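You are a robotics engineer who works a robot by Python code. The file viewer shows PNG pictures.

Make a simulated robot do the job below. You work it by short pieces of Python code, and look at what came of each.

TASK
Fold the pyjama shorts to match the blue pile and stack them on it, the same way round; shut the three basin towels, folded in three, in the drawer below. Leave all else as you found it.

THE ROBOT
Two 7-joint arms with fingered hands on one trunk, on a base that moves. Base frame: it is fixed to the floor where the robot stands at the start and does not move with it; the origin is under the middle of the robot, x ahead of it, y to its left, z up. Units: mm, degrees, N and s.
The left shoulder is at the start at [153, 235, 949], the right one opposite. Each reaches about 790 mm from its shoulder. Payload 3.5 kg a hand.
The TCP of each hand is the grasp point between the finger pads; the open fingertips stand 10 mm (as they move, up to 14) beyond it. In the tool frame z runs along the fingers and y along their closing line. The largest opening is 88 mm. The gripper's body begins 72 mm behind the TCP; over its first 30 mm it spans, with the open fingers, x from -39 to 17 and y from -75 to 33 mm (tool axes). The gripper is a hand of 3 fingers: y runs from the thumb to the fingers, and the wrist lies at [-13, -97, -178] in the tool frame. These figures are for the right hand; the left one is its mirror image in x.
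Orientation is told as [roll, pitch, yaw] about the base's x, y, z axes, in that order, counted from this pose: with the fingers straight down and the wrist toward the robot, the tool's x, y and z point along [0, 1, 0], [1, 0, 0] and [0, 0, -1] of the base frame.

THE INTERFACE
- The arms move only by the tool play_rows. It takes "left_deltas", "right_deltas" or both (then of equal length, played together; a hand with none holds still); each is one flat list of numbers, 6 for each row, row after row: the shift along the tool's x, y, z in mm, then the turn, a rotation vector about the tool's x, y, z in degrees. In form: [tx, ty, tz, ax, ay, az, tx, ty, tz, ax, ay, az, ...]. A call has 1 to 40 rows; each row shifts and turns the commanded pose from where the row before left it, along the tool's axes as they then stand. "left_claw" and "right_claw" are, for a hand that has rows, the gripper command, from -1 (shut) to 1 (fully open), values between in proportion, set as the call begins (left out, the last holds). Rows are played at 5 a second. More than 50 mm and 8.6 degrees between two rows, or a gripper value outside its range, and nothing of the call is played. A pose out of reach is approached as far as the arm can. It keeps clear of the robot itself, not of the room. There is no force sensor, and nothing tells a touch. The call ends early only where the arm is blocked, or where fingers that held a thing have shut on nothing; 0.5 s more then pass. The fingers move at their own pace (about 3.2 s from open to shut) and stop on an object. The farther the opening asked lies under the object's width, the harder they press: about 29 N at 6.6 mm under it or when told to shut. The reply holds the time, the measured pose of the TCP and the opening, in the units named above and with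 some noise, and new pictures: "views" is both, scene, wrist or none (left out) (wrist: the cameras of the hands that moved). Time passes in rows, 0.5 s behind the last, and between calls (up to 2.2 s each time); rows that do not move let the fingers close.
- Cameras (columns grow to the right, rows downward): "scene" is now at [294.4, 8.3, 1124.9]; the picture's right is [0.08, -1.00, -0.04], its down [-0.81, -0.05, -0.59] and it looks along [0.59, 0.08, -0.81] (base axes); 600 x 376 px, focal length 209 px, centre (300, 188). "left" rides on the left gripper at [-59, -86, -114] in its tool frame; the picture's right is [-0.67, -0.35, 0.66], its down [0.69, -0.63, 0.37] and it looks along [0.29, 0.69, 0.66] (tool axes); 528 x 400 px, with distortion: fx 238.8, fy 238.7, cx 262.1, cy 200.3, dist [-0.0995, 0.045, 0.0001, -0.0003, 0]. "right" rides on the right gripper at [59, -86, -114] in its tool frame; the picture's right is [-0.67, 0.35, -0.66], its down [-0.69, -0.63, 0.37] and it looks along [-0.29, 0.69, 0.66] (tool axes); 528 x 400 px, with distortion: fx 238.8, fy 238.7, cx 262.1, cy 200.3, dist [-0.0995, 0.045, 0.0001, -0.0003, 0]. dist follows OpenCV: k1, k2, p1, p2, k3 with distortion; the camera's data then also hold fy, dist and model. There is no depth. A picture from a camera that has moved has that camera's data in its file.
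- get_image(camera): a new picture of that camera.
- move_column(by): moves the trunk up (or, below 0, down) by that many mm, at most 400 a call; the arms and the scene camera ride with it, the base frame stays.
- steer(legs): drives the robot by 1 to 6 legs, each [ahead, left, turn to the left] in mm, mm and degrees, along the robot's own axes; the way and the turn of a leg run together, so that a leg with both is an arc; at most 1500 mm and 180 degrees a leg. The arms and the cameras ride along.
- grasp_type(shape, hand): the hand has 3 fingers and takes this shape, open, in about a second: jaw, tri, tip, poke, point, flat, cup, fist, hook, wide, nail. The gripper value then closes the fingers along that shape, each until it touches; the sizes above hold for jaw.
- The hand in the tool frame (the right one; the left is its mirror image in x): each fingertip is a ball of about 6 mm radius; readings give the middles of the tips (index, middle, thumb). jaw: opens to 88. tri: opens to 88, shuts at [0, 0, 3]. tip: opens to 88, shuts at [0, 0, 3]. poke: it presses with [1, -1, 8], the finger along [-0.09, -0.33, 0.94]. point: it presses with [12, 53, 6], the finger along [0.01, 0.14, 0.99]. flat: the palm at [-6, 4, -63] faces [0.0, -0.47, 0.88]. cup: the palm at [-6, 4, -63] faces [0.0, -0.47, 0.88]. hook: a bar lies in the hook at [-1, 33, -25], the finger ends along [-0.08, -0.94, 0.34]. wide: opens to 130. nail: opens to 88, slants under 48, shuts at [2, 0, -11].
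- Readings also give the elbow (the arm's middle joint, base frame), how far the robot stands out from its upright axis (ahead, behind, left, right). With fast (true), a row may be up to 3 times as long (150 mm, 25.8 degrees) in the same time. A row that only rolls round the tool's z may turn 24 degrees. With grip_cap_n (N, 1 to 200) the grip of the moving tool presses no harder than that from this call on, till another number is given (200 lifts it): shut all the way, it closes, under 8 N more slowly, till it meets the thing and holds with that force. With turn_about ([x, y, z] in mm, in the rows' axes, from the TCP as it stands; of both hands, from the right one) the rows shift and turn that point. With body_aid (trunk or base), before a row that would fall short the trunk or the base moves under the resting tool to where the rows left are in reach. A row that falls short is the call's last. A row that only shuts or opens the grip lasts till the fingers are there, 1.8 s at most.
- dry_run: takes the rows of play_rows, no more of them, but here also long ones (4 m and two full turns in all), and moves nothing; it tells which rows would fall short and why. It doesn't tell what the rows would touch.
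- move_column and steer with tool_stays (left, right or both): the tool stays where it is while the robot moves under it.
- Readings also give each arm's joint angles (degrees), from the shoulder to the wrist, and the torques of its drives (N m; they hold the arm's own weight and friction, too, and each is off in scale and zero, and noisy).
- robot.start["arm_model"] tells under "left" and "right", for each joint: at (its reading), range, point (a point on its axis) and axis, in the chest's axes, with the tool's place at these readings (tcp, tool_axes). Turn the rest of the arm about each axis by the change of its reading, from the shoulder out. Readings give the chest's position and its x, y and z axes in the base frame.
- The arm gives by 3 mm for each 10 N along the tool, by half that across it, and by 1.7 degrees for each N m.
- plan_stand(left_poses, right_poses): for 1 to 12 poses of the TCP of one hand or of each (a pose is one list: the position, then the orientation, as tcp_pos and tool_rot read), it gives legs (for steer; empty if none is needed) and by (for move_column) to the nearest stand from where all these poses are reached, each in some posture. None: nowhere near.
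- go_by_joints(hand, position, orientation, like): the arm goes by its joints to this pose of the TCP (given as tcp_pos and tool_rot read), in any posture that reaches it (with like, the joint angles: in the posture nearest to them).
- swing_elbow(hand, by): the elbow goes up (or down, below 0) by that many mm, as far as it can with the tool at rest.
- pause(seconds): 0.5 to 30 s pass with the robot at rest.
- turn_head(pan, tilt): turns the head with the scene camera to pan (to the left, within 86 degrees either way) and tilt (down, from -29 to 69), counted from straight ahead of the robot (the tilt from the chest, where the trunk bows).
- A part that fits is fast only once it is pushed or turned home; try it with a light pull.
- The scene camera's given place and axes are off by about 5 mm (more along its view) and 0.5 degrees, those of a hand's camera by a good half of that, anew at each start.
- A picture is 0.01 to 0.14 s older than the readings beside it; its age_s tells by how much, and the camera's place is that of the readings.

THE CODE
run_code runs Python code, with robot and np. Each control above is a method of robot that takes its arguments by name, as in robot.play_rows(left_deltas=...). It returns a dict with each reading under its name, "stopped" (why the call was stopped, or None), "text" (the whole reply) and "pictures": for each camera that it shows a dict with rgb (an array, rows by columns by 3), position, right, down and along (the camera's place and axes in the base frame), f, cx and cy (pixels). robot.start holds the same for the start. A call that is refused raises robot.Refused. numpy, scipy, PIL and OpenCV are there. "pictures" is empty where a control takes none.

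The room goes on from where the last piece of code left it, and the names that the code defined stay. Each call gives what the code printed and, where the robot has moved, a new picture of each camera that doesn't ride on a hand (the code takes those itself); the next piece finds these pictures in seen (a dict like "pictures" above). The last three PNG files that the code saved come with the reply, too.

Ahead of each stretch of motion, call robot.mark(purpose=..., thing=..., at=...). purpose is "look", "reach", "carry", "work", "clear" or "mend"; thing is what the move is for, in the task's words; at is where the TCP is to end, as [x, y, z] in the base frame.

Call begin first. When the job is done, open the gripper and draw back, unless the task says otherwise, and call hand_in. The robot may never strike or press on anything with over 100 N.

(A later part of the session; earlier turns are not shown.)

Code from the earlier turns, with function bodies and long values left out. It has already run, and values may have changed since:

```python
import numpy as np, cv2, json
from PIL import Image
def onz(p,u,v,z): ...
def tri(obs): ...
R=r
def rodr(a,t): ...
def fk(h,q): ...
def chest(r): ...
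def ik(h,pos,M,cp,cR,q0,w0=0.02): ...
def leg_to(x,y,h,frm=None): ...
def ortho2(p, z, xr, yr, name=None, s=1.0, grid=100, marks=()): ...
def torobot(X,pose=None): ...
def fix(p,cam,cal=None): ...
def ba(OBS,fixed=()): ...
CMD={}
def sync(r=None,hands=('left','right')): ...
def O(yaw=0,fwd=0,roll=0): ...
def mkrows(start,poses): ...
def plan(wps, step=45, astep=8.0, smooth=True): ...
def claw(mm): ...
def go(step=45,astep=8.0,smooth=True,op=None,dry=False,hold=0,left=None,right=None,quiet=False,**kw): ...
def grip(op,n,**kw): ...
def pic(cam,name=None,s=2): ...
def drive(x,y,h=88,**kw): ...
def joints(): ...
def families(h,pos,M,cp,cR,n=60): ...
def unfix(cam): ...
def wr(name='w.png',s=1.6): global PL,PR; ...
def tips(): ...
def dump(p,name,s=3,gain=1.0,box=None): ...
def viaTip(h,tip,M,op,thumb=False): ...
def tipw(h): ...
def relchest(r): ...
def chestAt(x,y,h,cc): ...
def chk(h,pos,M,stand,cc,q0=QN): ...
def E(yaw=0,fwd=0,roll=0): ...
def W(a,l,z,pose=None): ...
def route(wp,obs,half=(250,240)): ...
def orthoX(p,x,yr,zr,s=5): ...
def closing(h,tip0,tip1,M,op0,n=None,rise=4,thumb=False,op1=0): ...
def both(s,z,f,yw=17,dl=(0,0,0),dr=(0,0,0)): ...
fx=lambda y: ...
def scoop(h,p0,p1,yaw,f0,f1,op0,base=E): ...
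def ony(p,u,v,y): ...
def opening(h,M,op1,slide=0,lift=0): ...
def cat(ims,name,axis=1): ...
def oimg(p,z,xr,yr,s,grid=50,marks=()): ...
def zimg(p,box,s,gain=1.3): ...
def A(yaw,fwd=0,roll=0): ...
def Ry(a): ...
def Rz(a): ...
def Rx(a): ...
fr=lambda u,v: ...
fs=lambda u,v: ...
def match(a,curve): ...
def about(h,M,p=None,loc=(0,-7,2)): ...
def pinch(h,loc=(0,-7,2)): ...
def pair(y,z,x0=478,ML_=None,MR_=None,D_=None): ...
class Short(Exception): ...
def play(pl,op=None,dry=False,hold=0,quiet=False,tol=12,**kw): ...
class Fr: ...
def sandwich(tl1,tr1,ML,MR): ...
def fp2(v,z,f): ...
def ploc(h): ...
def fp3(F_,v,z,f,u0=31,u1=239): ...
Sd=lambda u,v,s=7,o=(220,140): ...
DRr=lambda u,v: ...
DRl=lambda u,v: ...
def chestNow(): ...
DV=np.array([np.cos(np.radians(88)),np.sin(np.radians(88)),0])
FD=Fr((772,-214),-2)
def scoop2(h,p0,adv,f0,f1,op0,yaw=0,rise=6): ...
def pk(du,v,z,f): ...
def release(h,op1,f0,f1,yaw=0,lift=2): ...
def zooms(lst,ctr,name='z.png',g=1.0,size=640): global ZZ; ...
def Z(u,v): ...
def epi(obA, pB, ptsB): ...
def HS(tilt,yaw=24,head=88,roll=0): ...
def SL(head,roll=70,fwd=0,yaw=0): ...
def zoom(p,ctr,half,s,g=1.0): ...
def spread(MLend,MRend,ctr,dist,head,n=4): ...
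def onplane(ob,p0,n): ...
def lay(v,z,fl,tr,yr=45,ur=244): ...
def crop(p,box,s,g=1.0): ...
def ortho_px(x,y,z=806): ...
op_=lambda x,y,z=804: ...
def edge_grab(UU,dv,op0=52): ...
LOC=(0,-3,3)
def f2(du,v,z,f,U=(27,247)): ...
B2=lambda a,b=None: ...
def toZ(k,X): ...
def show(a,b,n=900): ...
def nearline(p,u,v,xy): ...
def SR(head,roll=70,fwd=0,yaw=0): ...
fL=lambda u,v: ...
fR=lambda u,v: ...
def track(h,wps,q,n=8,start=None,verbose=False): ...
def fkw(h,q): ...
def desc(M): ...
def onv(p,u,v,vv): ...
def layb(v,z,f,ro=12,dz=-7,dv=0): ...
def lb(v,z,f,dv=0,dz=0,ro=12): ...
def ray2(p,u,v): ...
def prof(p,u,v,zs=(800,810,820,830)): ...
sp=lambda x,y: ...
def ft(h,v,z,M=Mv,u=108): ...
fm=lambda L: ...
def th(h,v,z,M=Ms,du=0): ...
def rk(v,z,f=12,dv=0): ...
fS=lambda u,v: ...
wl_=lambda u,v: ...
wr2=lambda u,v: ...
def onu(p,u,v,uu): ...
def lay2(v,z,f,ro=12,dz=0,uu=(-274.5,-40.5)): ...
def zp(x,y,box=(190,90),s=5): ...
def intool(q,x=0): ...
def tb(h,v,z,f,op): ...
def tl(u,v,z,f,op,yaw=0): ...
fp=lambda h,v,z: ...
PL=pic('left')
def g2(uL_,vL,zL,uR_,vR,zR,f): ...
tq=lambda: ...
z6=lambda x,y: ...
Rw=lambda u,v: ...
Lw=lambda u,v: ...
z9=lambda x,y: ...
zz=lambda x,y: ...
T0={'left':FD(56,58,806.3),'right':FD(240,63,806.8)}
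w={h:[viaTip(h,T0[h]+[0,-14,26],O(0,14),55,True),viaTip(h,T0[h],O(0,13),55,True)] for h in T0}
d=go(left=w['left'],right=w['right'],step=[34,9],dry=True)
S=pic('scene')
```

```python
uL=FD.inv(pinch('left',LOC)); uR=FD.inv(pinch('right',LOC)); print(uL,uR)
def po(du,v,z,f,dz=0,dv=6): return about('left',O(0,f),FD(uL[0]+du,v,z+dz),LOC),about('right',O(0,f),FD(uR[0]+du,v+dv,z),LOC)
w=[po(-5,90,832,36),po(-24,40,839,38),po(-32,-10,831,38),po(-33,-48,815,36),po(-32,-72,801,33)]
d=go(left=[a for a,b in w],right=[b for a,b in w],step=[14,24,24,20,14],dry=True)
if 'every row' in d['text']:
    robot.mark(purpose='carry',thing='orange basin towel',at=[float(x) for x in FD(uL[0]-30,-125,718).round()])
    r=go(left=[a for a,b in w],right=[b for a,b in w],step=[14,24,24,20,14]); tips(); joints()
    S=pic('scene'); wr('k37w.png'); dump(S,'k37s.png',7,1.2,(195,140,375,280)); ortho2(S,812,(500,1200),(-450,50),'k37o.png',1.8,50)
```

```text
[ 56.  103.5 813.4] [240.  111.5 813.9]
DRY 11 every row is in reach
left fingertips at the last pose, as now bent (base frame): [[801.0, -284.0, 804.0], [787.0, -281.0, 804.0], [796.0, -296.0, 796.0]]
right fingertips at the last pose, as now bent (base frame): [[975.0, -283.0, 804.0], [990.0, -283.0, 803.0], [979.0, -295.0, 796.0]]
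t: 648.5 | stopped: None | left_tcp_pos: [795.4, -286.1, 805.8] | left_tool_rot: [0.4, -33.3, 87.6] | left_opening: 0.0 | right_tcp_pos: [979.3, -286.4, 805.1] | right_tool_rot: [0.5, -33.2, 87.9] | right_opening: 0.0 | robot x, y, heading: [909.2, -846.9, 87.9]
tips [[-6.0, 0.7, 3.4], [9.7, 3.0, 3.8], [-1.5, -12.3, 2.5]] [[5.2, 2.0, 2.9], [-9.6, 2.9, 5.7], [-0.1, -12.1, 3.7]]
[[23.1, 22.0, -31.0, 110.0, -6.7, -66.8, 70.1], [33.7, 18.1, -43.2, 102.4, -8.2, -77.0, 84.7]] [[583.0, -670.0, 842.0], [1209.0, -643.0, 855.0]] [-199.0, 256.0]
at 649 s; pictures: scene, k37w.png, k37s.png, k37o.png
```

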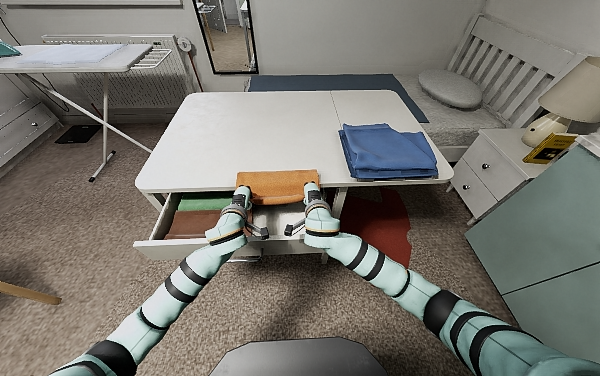

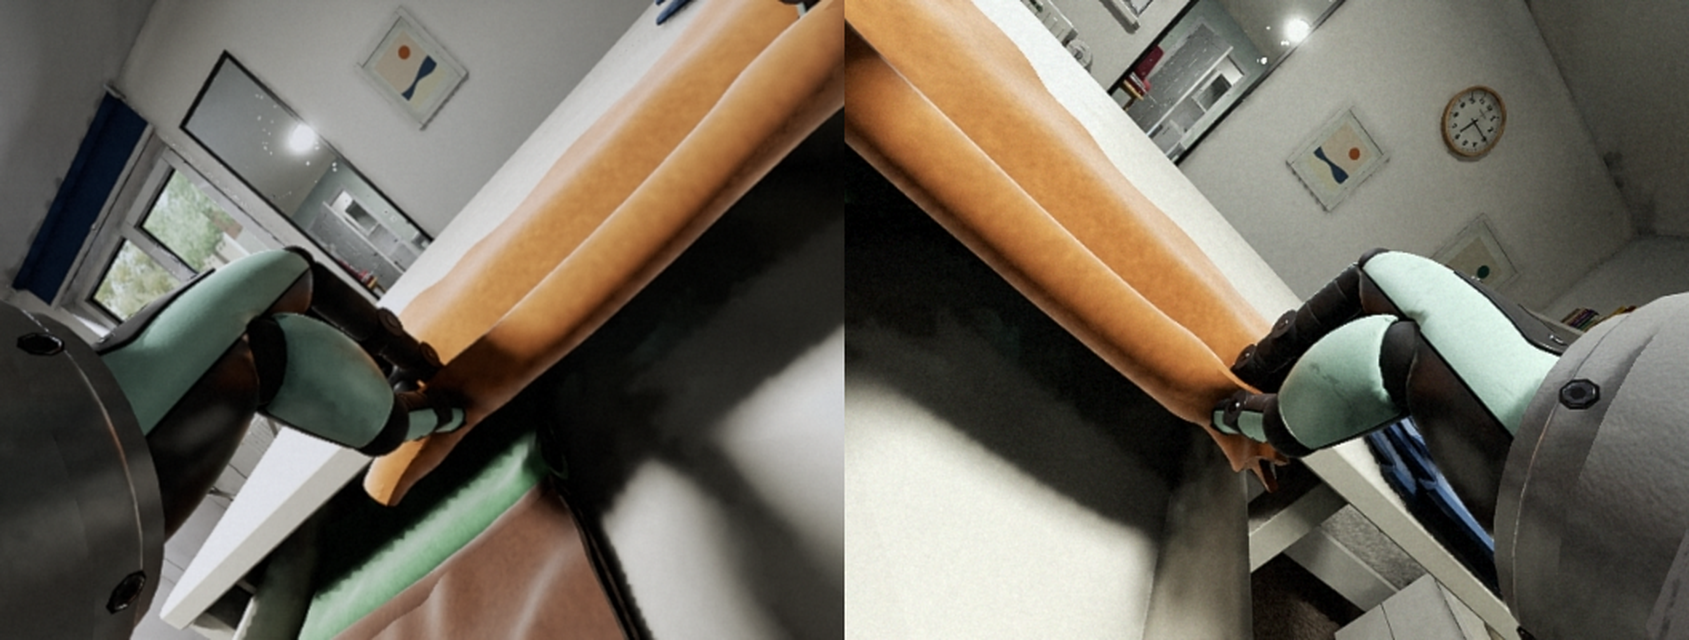

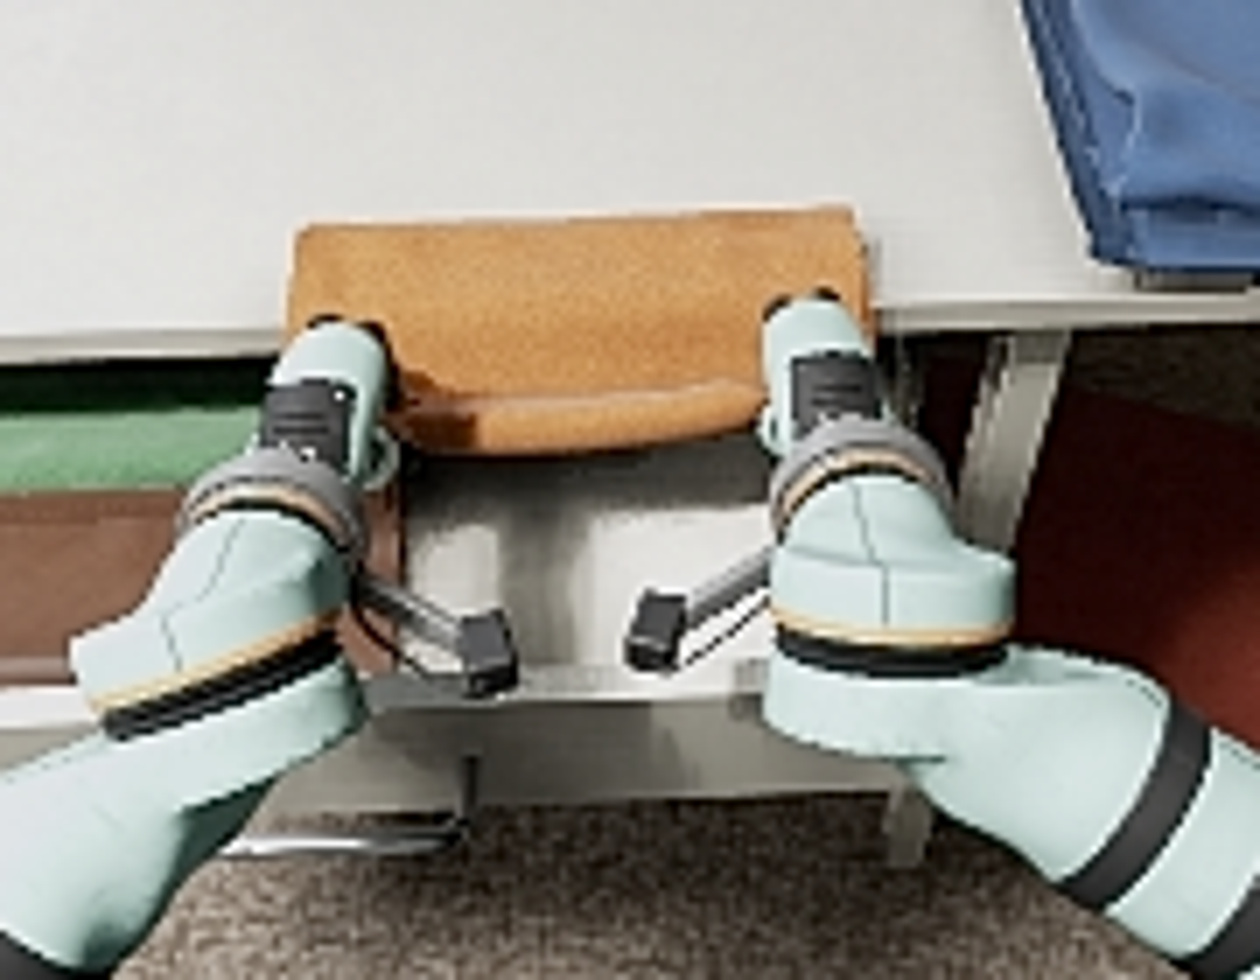

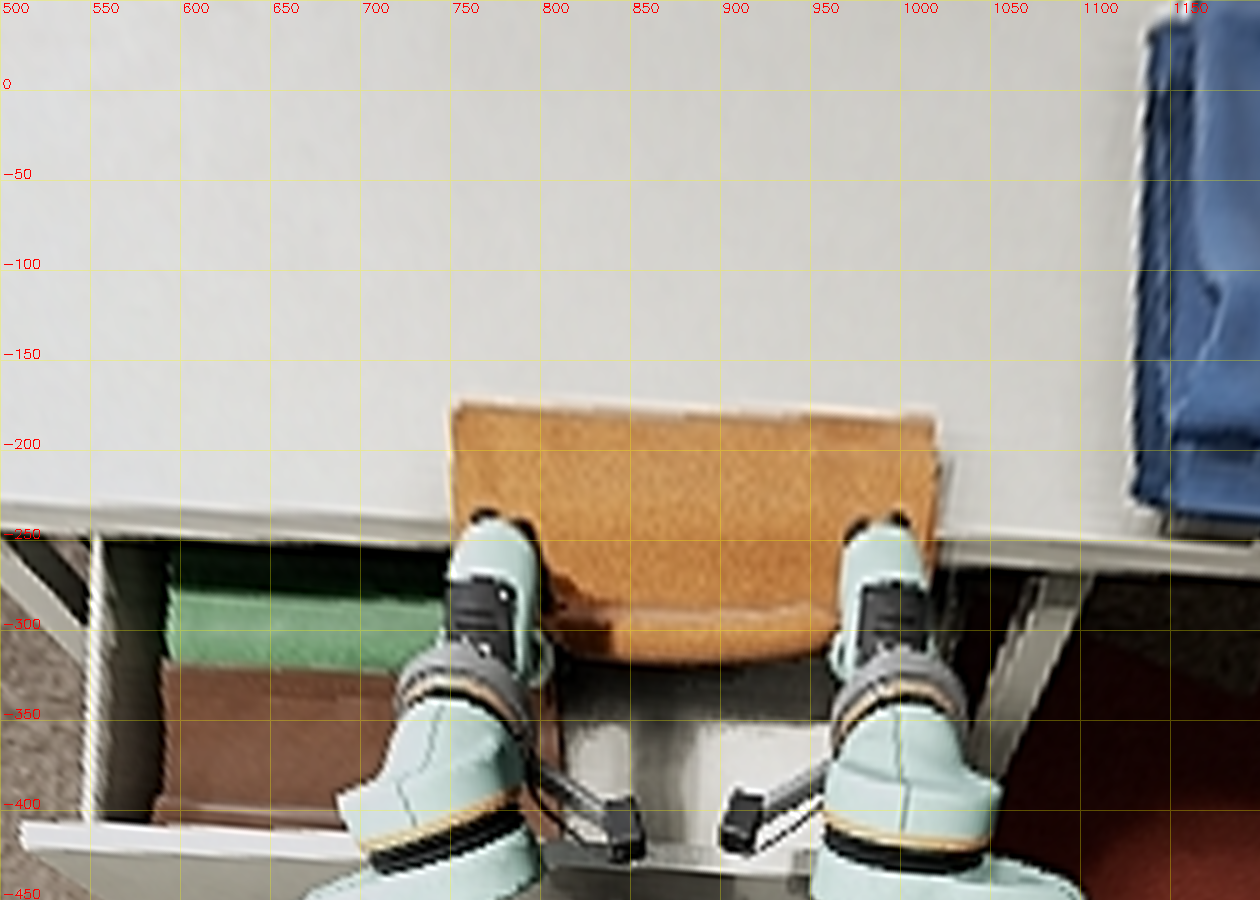

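```python
w=[po(-31,-99,776,28,2),po(-31,-115,754,19,5),po(-30,-127,735,9,8,4)]
d=go(left=[a for a,b in w],right=[b for a,b in w],step=[16,13,11],astep=5,dry=True)
if 'every row' in d['text']:
    r=go(left=[a for a,b in w],right=[b for a,b in w],step=[16,13,11],astep=5); tips(); joints()
    S=pic('scene'); wr('k38w.png'); dump(S,'k38s.png',9,1.3,(200,170,350,270))
```

```text
DRY 7 every row is in reach
left fingertips at the last pose, as now bent (base frame): [[801.0, -338.0, 744.0], [786.0, -337.0, 743.0], [796.0, -351.0, 742.0]]
right fingertips at the last pose, as now bent (base frame): [[975.0, -339.0, 736.0], [990.0, -338.0, 734.0], [979.0, -353.0, 733.0]]
t: 650.5 | stopped: None | left_tcp_pos: [796.1, -339.0, 747.1] | left_tool_rot: [0.2, -8.7, 88.0] | left_opening: 0.0 | right_tcp_pos: [979.1, -342.2, 738.9] | right_tool_rot: [0.2, -8.8, 88.2] | right_opening: 0.0 | robot x, y, heading: [909.2, -846.9, 87.9]
tips [[-6.0, 0.7, 3.4], [9.7, 1.3, 3.2], [-0.7, -12.9, 3.8]] [[5.0, 1.1, 3.3], [-9.1, 2.0, 4.2], [-0.1, -12.1, 3.7]]
[[21.9, 17.3, -27.1, 110.1, 19.4, -88.7, 64.2], [29.6, 13.5, -37.8, 102.4, 16.0, -91.4, 76.0]] [[604.0, -678.0, 834.0], [1191.0, -663.0, 841.0]] [-199.0, 256.0]
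at 650 s; pictures: scene, k38w.png, k38s.png
```

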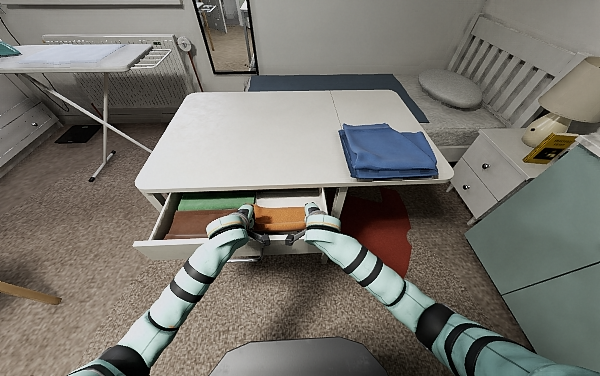

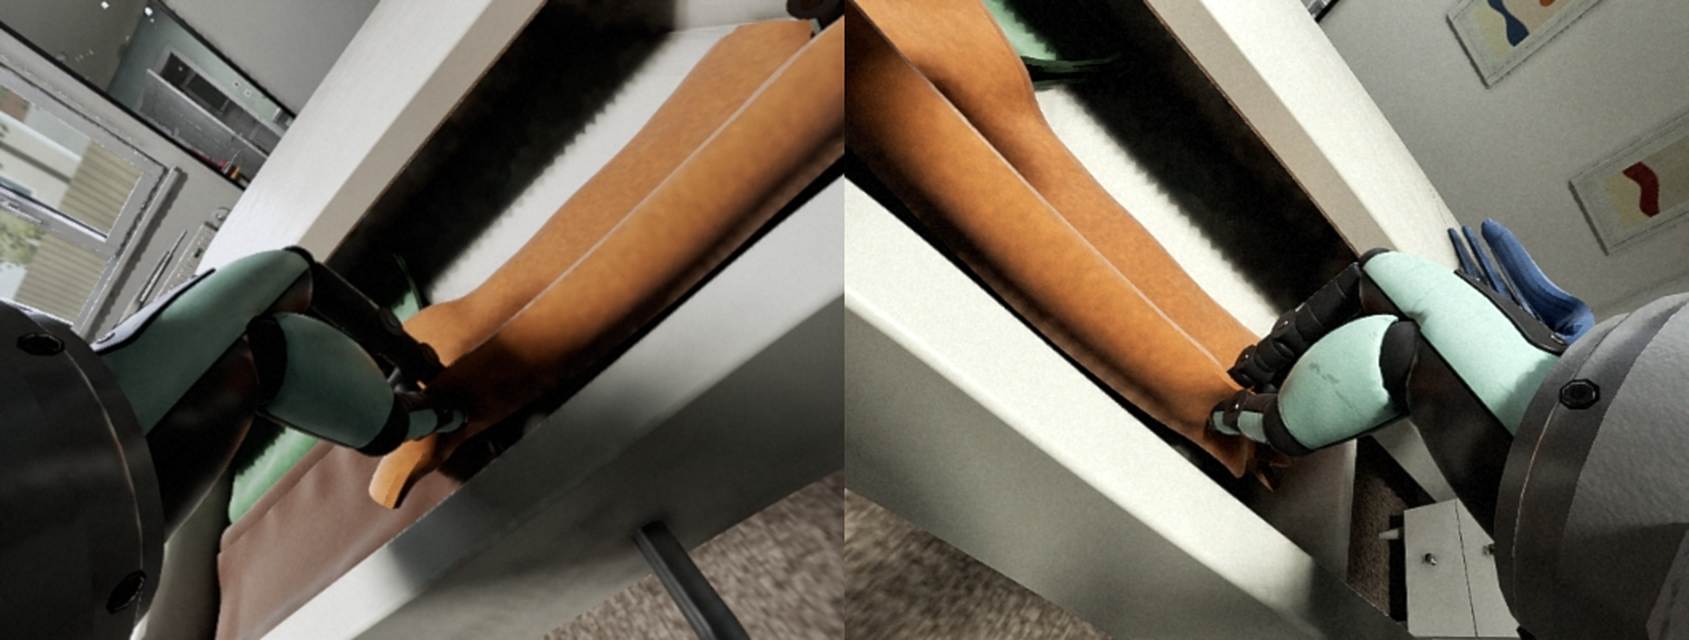

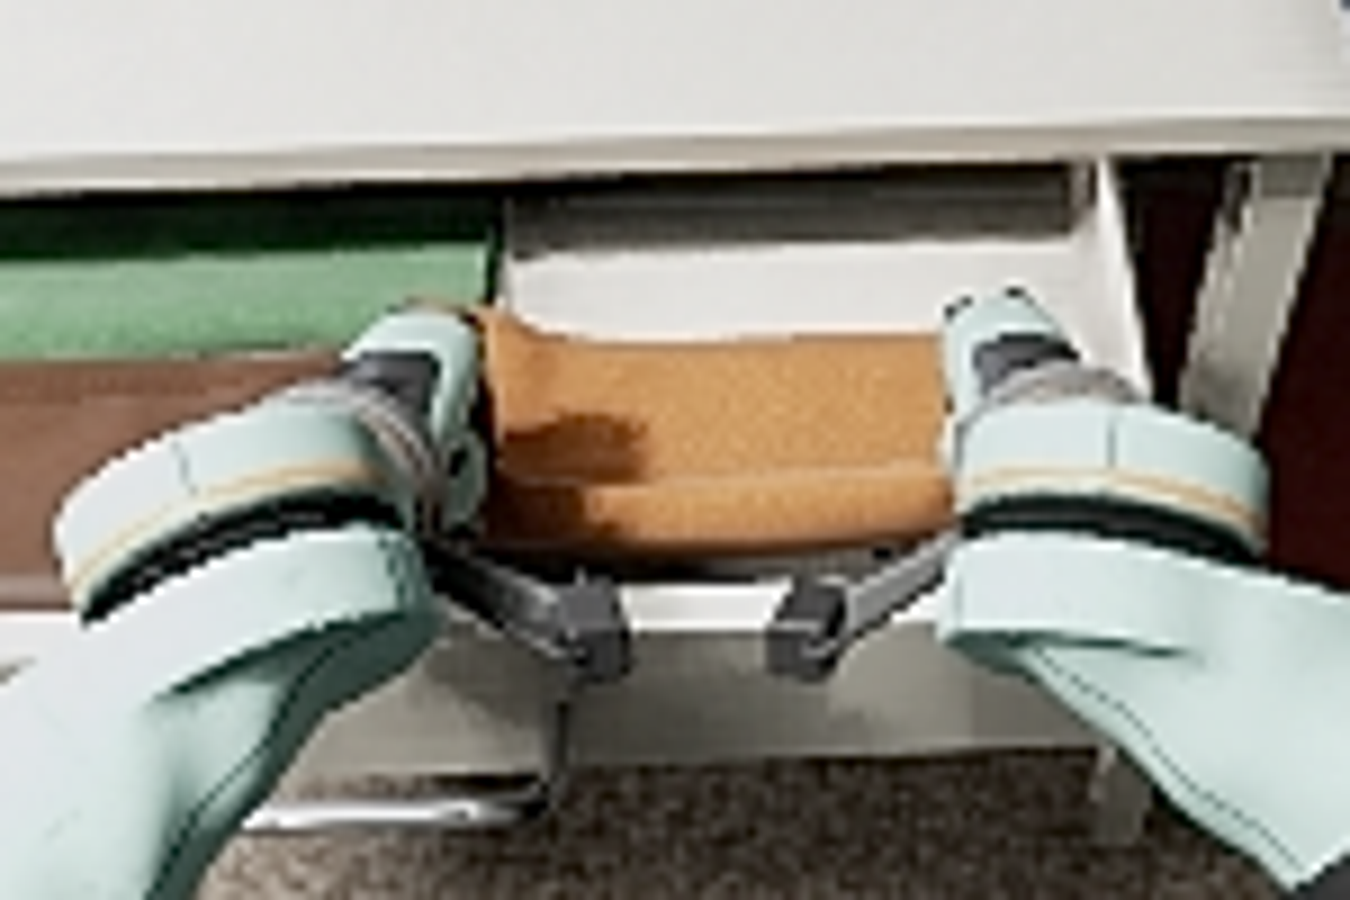

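```python
w=[po(-30,-134,722,1,9,-1),po(-29,-137,711,-5,12,-5)]
r=go(left=[a for a,b in w],right=[b for a,b in w],step=8,astep=4.5)
w=[po(-29,-133,706,-2,14,-3),po(-29,-122,705,4,14,0)]
r=go(left=[a for a,b in w],right=[b for a,b in w],step=7,astep=4); tips()
wr('k39w0.png')
robot.mark(purpose='clear',thing='orange basin towel',at=[float(x) for x in FD(uL[0]-29,-120,800).round()])
pl={}
for h in ('left','right'):
    p,M=CMD[h]; pl[h]=[(p+[0,0,1.5*k]+DV*(-0.6*k),O(0,4-7*min(1,k/6))) for k in range(1,9)]
r=play(pl,op=B2(44)); print([FD.inv(t) for h in pl for t in tipw(h)])
S=pic('scene'); wr('k39w.png'); dump(S,'k39s.png',9,1.3,(200,170,350,270))
```

```text
t: 651.7 | stopped: None | left_tcp_pos: [796.2, -348.2, 726.5] | left_tool_rot: [0.0, 4.8, 87.9] | left_opening: 0.0 | right_tcp_pos: [979.7, -360.1, 714.0] | right_tool_rot: [0.1, 5.2, 88.0] | right_opening: 0.0 | robot x, y, heading: [909.2, -846.9, 87.9]
t: 653.0 | stopped: None | left_tcp_pos: [796.7, -334.4, 722.8] | left_tool_rot: [0.1, -4.0, 87.9] | left_opening: 0.0 | right_tcp_pos: [979.6, -340.6, 709.2] | right_tool_rot: [0.5, -3.9, 88.0] | right_opening: 0.0 | robot x, y, heading: [909.2, -846.9, 87.9]
tips [[-4.9, 0.8, 2.9], [9.3, 1.1, 4.2], [-0.7, -12.9, 3.8]] [[5.1, -0.3, 3.0], [-8.8, 0.3, 3.7], [-0.1, -12.1, 3.7]]
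t: 654.9 | stopped: None | left_tcp_pos: [796.1, -338.7, 734.5] | left_tool_rot: [0.3, 3.0, 88.0] | left_opening: 44.2 | right_tcp_pos: [980.0, -345.2, 720.1] | right_tool_rot: [0.4, 3.2, 88.0] | right_opening: 44.4 | robot x, y, heading: [909.2, -846.9, 87.9]
[array([ 32.9, -95.7, 729.3]), array([ 19.5, -96. , 730.7]), array([  27.8, -153.7,  734.3]), array([207.8, -96.3, 714.8]), array([220.9, -96. , 714.7]), array([ 211.9, -153.6,  718.2])]
at 655 s; pictures: scene, k39w0.png, k39w.png, k39s.png
```

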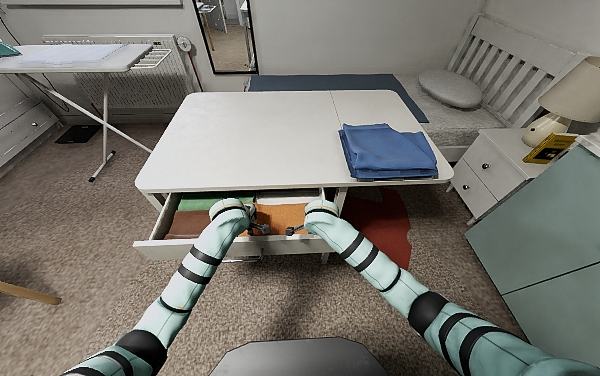

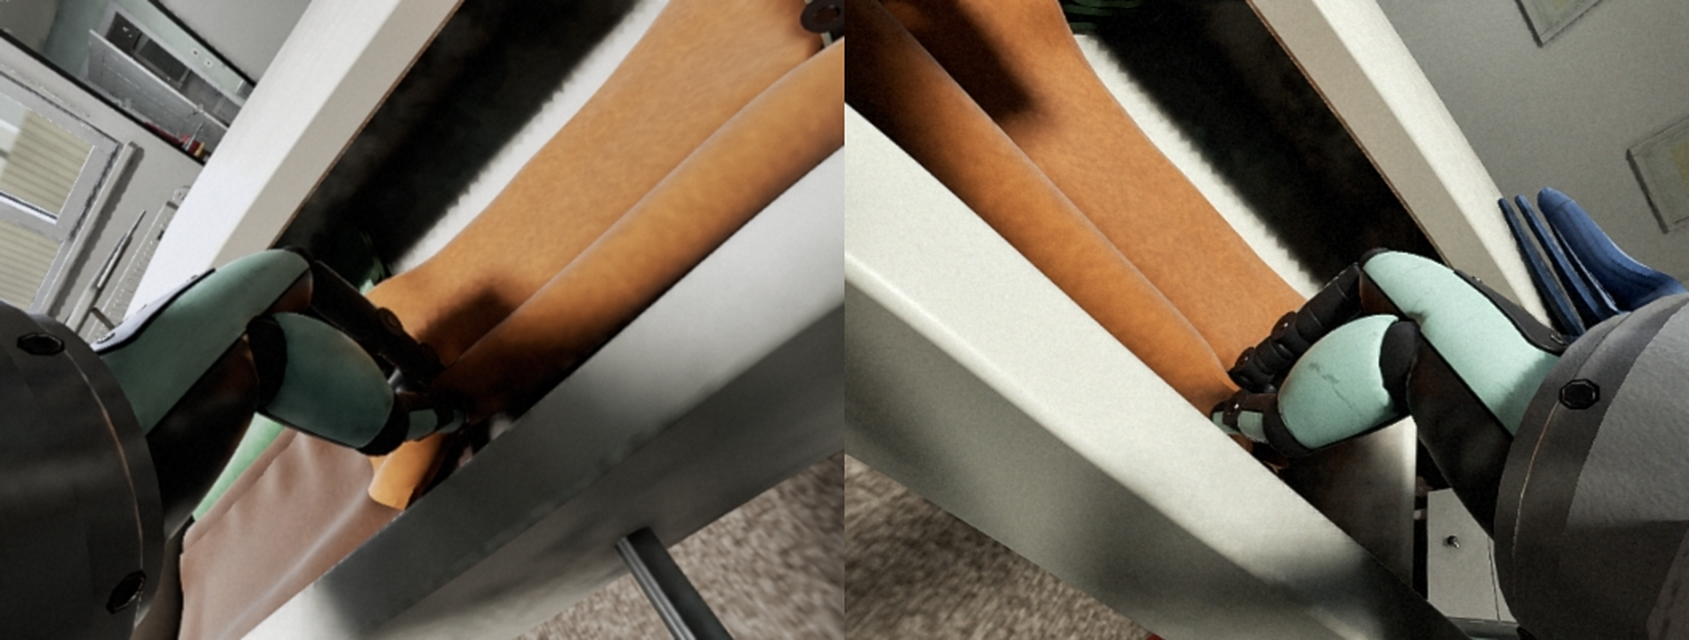

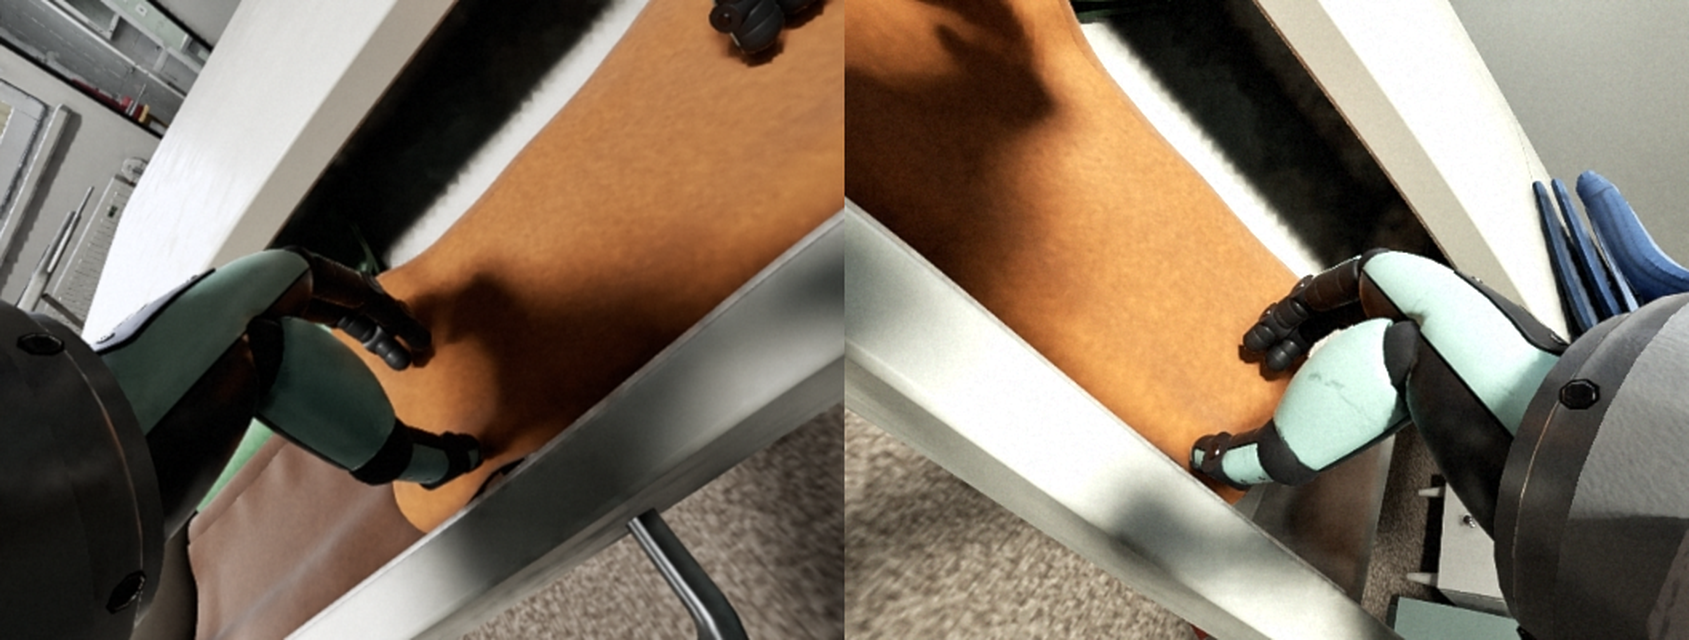

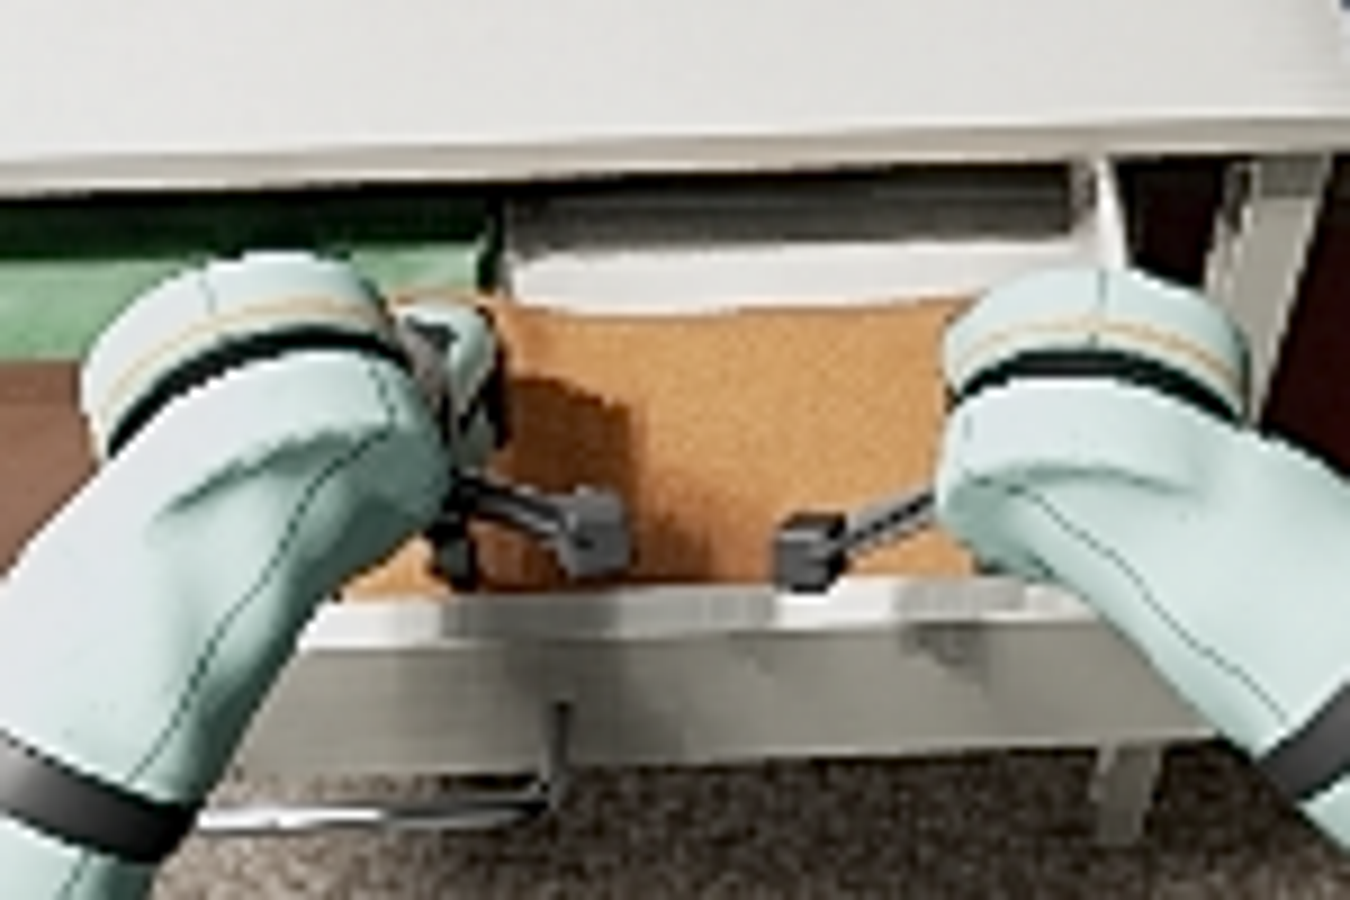

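```python
pL,pR=CMD['left'][0],CMD['right'][0]
wl=[(pL+[0,0,14],None),(pL+[-3,0,50],O(0,-2)),(FD(-20,-150,835),O(0,3))]
wrr=[(pR+[0,0,14],None),(pR+[0,0,55],O(0,-2)),(FD(225,-150,845),O(0,3))]
r=go(left=wl,right=wrr,step=[8,18,28])
S=pic('scene'); wr('k40w.png'); dump(S,'k40s.png',7,1.3,(130,170,350,280))
def avg(cam,n=6,g=0.6):
    P=pic(cam); acc=np.mean([pic(cam)['rgb'].astype(float) for _ in range(n)],0); P=dict(P); P['rgb']=(255*np.clip(acc/255,0,1)**g).astype(np.uint8); return P
PA=avg('left'); PB=avg('right')
a=ortho2(PA,705,(490,1060),(-420,-150),None,2.2,0); b=ortho2(PB,705,(490,1060),(-420,-150),None,2.2,0)
Image.fromarray(np.vstack([a,b])).save('k40o.png')
```

```text
t: 656.7 | stopped: None | left_tcp_pos: [749.1, -363.4, 835.5] | left_tool_rot: [0.1, -3.0, 87.8] | left_opening: 44.2 | right_tcp_pos: [994.4, -371.8, 845.5] | right_tool_rot: [0.0, -3.1, 88.1] | right_opening: 44.4 | robot x, y, heading: [909.2, -846.9, 87.9]
at 657 s; pictures: scene, k40w.png, k40s.png, k40o.png
```

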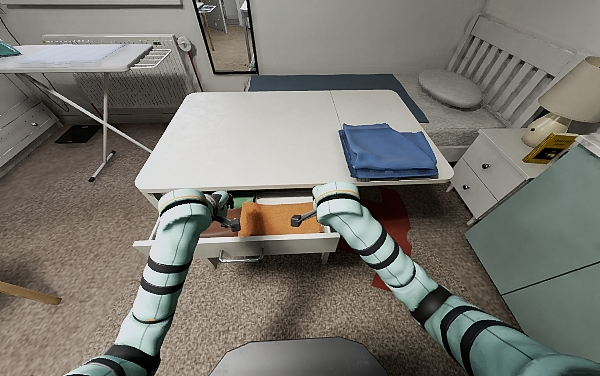

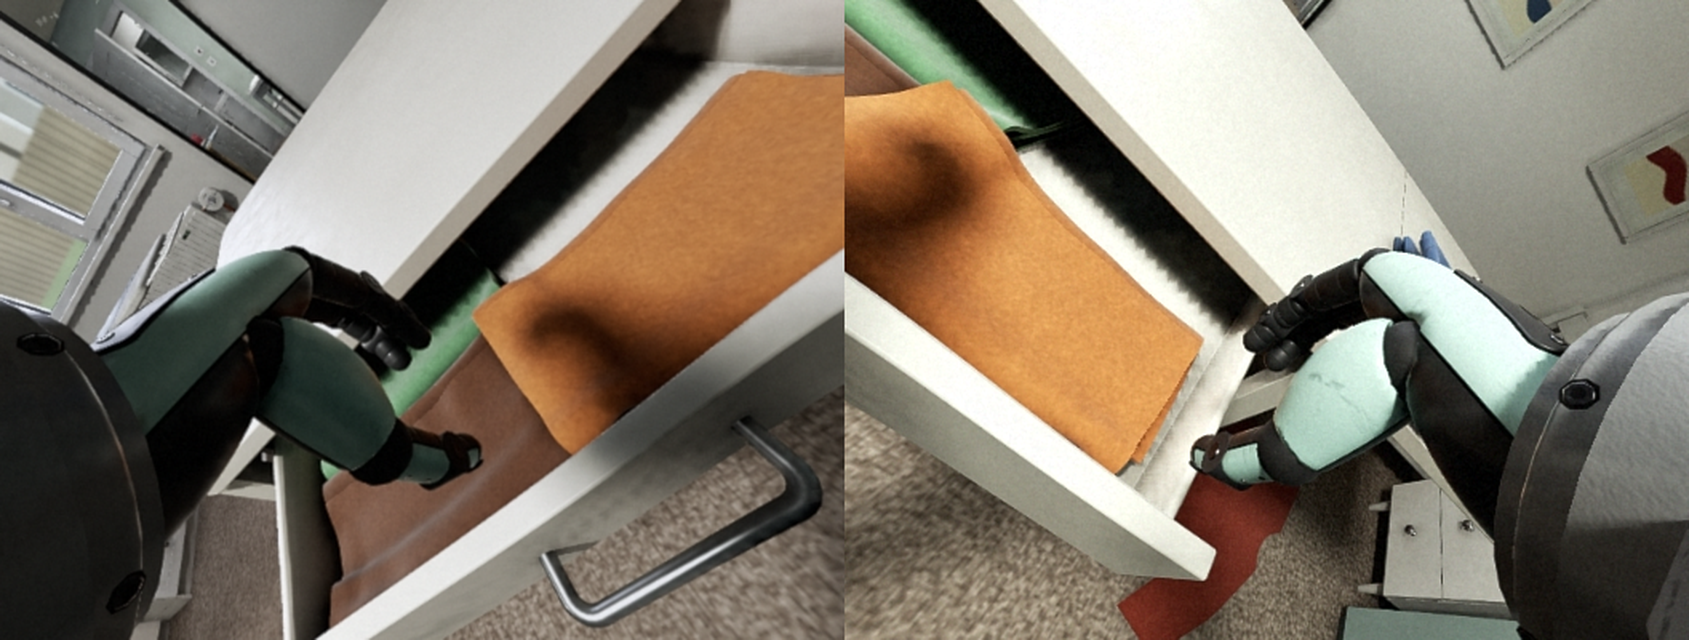

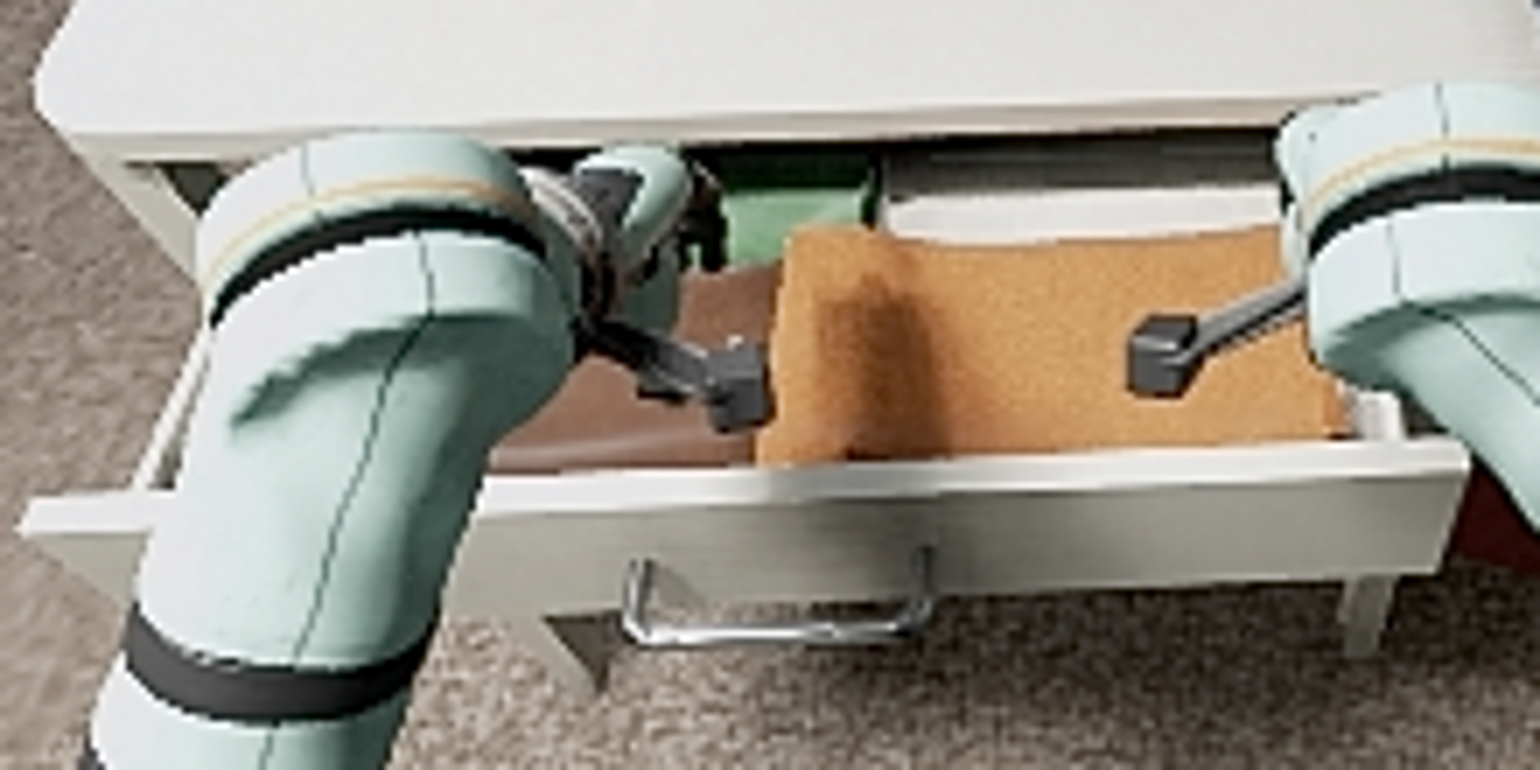

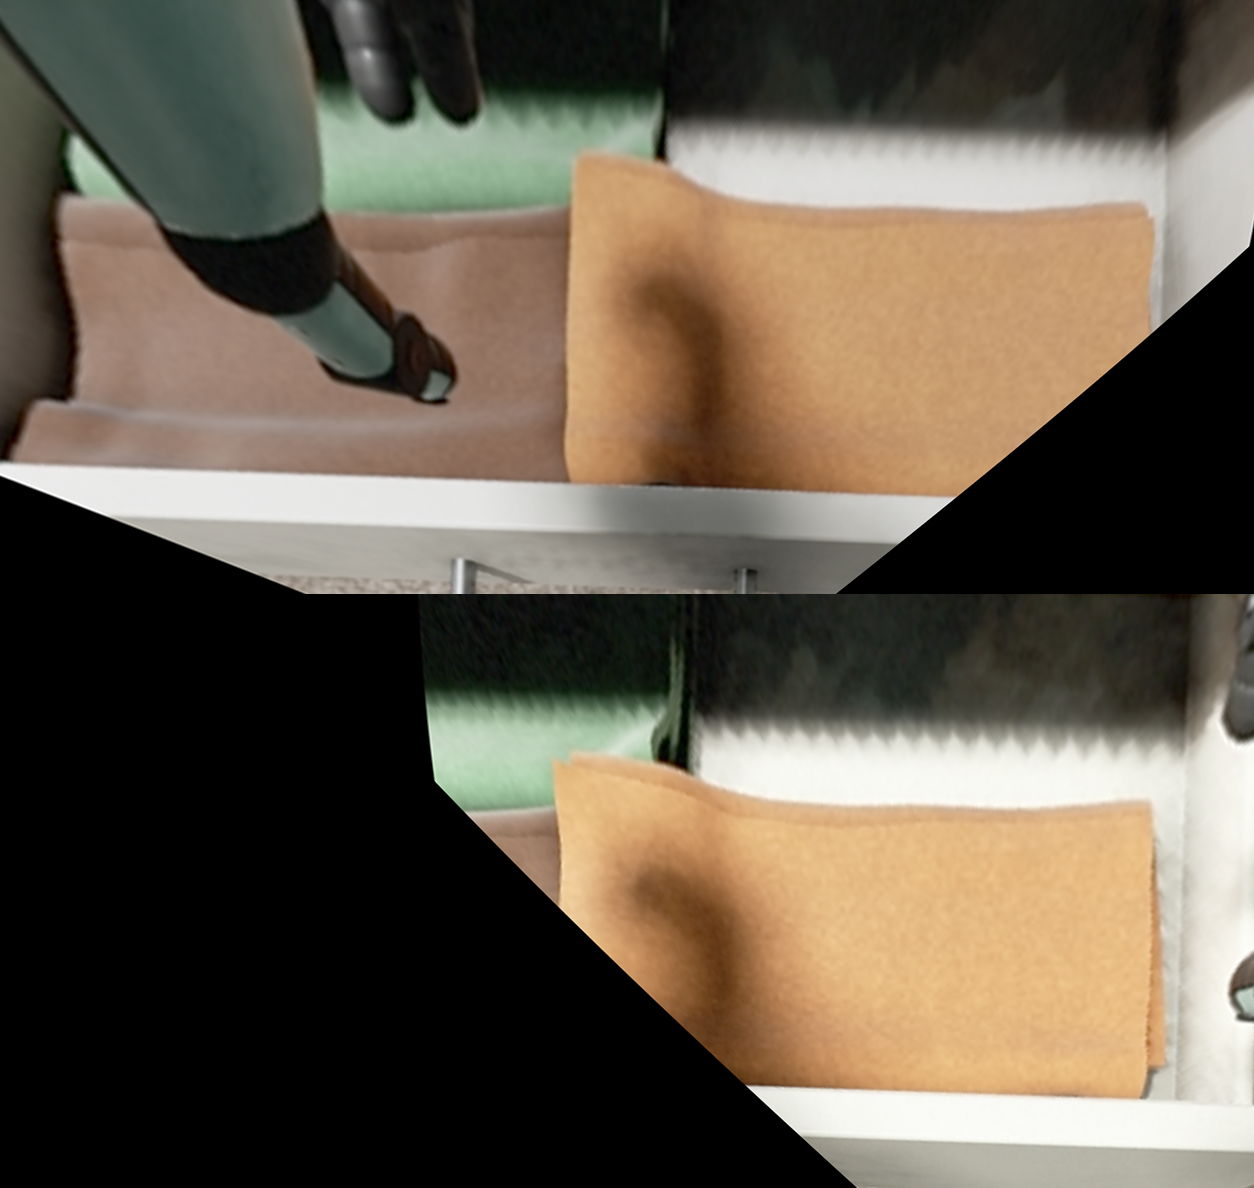

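```python
Image.fromarray(PA['rgb']).crop((170,270,380,400)).resize((1680,1040),Image.BICUBIC).save('k41.png')
for uu in (-244,-250):
    print(uu,[onu(PL,q[0]/1.6,q[1]/1.6,uu).round()[1:] for q in [(325,481),(324,495),(330,515),(337,540),(341,562),(342,578),(333,585),(331,605),(329,627)]])
print('orange far left corner',FD.inv(tri([Lw(473,317),Rw(935,82)])[0]),FD.inv(tri([Lw(473,317),Rw(922,87)])[0]))
print([onu(PL,q[0]/1.6,q[1]/1.6,-17).round()[1:] for q in [(473,317),(495,352),(520,388),(545,422),(558,442),(574,454)]])
```

```text
-244 [array([-35., 707.]), array([-51., 711.]), array([-72., 708.]), array([-96., 705.]), array([-115.,  704.]), array([-128.,  706.]), array([-134.,  717.]), array([-148.,  722.]), array([-163.,  726.])]
-250 [array([-31., 702.]), array([-47., 706.]), array([-68., 703.]), array([-92., 700.]), array([-112.,  699.]), array([-126.,  701.]), array([-131.,  712.]), array([-146.,  717.]), array([-161.,  722.])]
orange far left corner [-12.2 -40.  729.3] [ -9.6 -49.1 733.6]
[array([-21., 715.]), array([-68., 720.]), array([-105.,  719.]), array([-133.,  715.]), array([-149.,  716.]), array([-155.,  700.])]
at 657 s; pictures: k41.png
```

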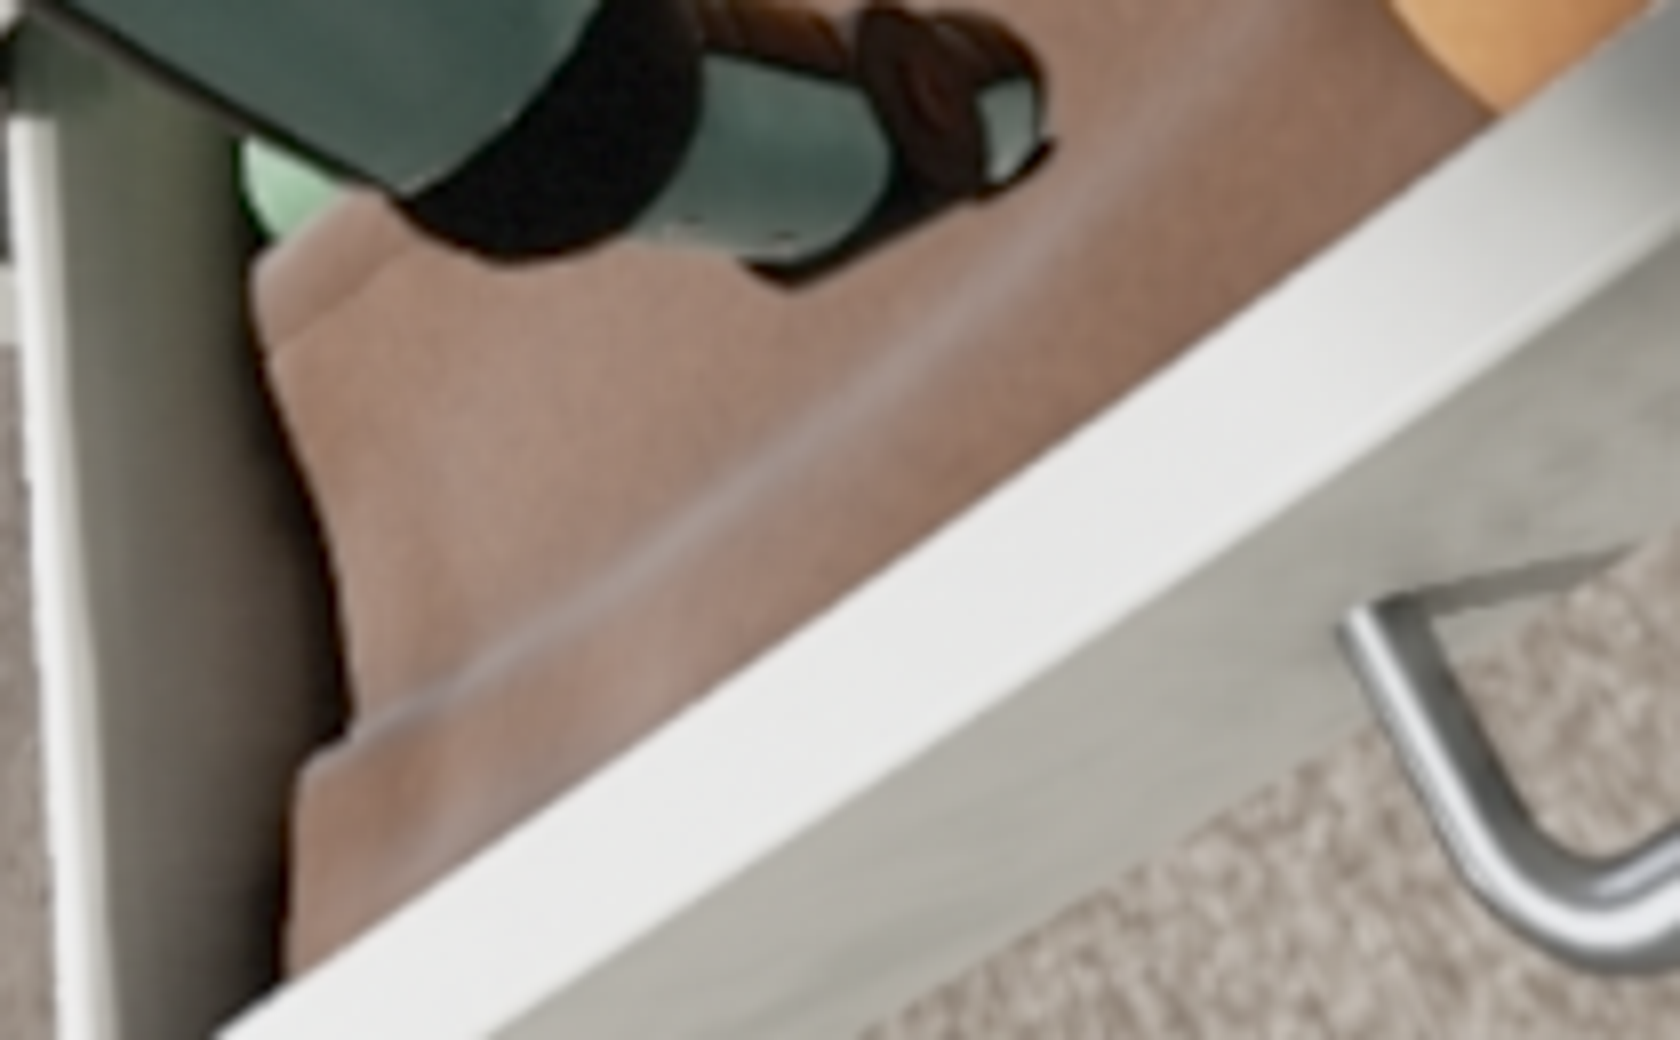

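```python
U0=-100
wl1=[(FD(-68,-215,826),O(0,12)),(FD(U0+3,-243,790),O(0,19)),(FD(U0,-240,748),O(0,23))]
wr1=[(np.array([1005,-410,870.]),O(0,6)),(np.array([1020,-445,895.]),O(0,9)),(np.array([1030,-465,910.]),O(0,10))]
wl2=[(FD(U0,-226,746),O(0,26)),(FD(U0,-180,738),O(0,36)),(FD(U0,-105,723),O(0,48)),(FD(U0,-48,714),O(0,53)),(FD(U0,-28,713),O(0,53))]
d=go(left=wl1+wl2,right=wr1+[(None,None)]*5,dry=True)
q=np.array(R['left_joint angles'])
for p_,M_ in wl1+wl2: q=chk('left',p_,M_,R['robot x, y, heading'],chestNow(),q)
if 'every row' in d['text']:
    robot.mark(purpose='reach',thing='drawer',at=[float(x) for x in wl1[-1][0].round()])
    r=go(left=wl1,right=wr1,step=[28,24,18]); joints(); print([FD.inv(t) for t in tipw('left')])
    S=pic('scene'); wr('k42w.png'); dump(S,'k42s.png',7,1.3,(130,170,350,280))
```

```text
DRY 9 right hand would fall short: row 4 (row 4: joint 4 at its end (1 is at the shoulder); short by 12.0 mm and 0.0 degrees; the last pose is in reach with the trunk moved by 50.0 mm; with body_aid the robot looks for a place from which the rows are in reach)
left fingertips at the last pose, as now bent (base frame): [[679.0, -220.0, 735.0], [665.0, -219.0, 735.0], [673.0, -254.0, 690.0]]
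right fingertips at the last pose, as now bent (base frame): [[1028.0, -437.0, 911.0], [1042.0, -437.0, 911.0], [1031.0, -493.0, 902.0]]
left [ 697. -426.  826.] err 0 [  4.  24. -11. 140.  34. -99.  56.] elb [ 550. -770.  835.] wr [ 679. -558.  980.]
left [ 667. -453.  790.] err 0 [-11.  30. -11. 139.  17. -69.  51.] elb [ 518. -850.  861.] wr [ 649. -603.  927.]
left [ 664. -450.  748.] err 0 [-15.  28. -14. 131.   4. -52.  49.] elb [ 527. -870.  862.] wr [ 646. -609.  874.]
left [ 664. -436.  746.] err 0 [-13.  27. -14. 128.  -0. -47.  49.] elb [ 533. -865.  857.] wr [ 646. -601.  863.]
left [ 666. -390.  738.] err 0 [-10.  21. -11. 117. -15. -30.  48.] elb [ 565. -848.  838.] wr [ 647. -573.  825.]
left [ 668. -315.  723.] err 0 [  1.   6.  -1.  96. -29.  -3.  36.] elb [ 635. -796.  813.] wr [ 649. -512.  770.]
left [ 670. -258.  714.] err 0 [ 12.   1.   8.  80. -33.  11.  27.] elb [ 664. -737.  813.] wr [ 651. -458.  744.]
left [ 671. -238.  713.] err 0 [ 16.   1.  10.  76. -33.  12.  26.] elb [ 666. -716.  816.] wr [ 652. -438.  743.]
at 657 s; pictures: scene
```

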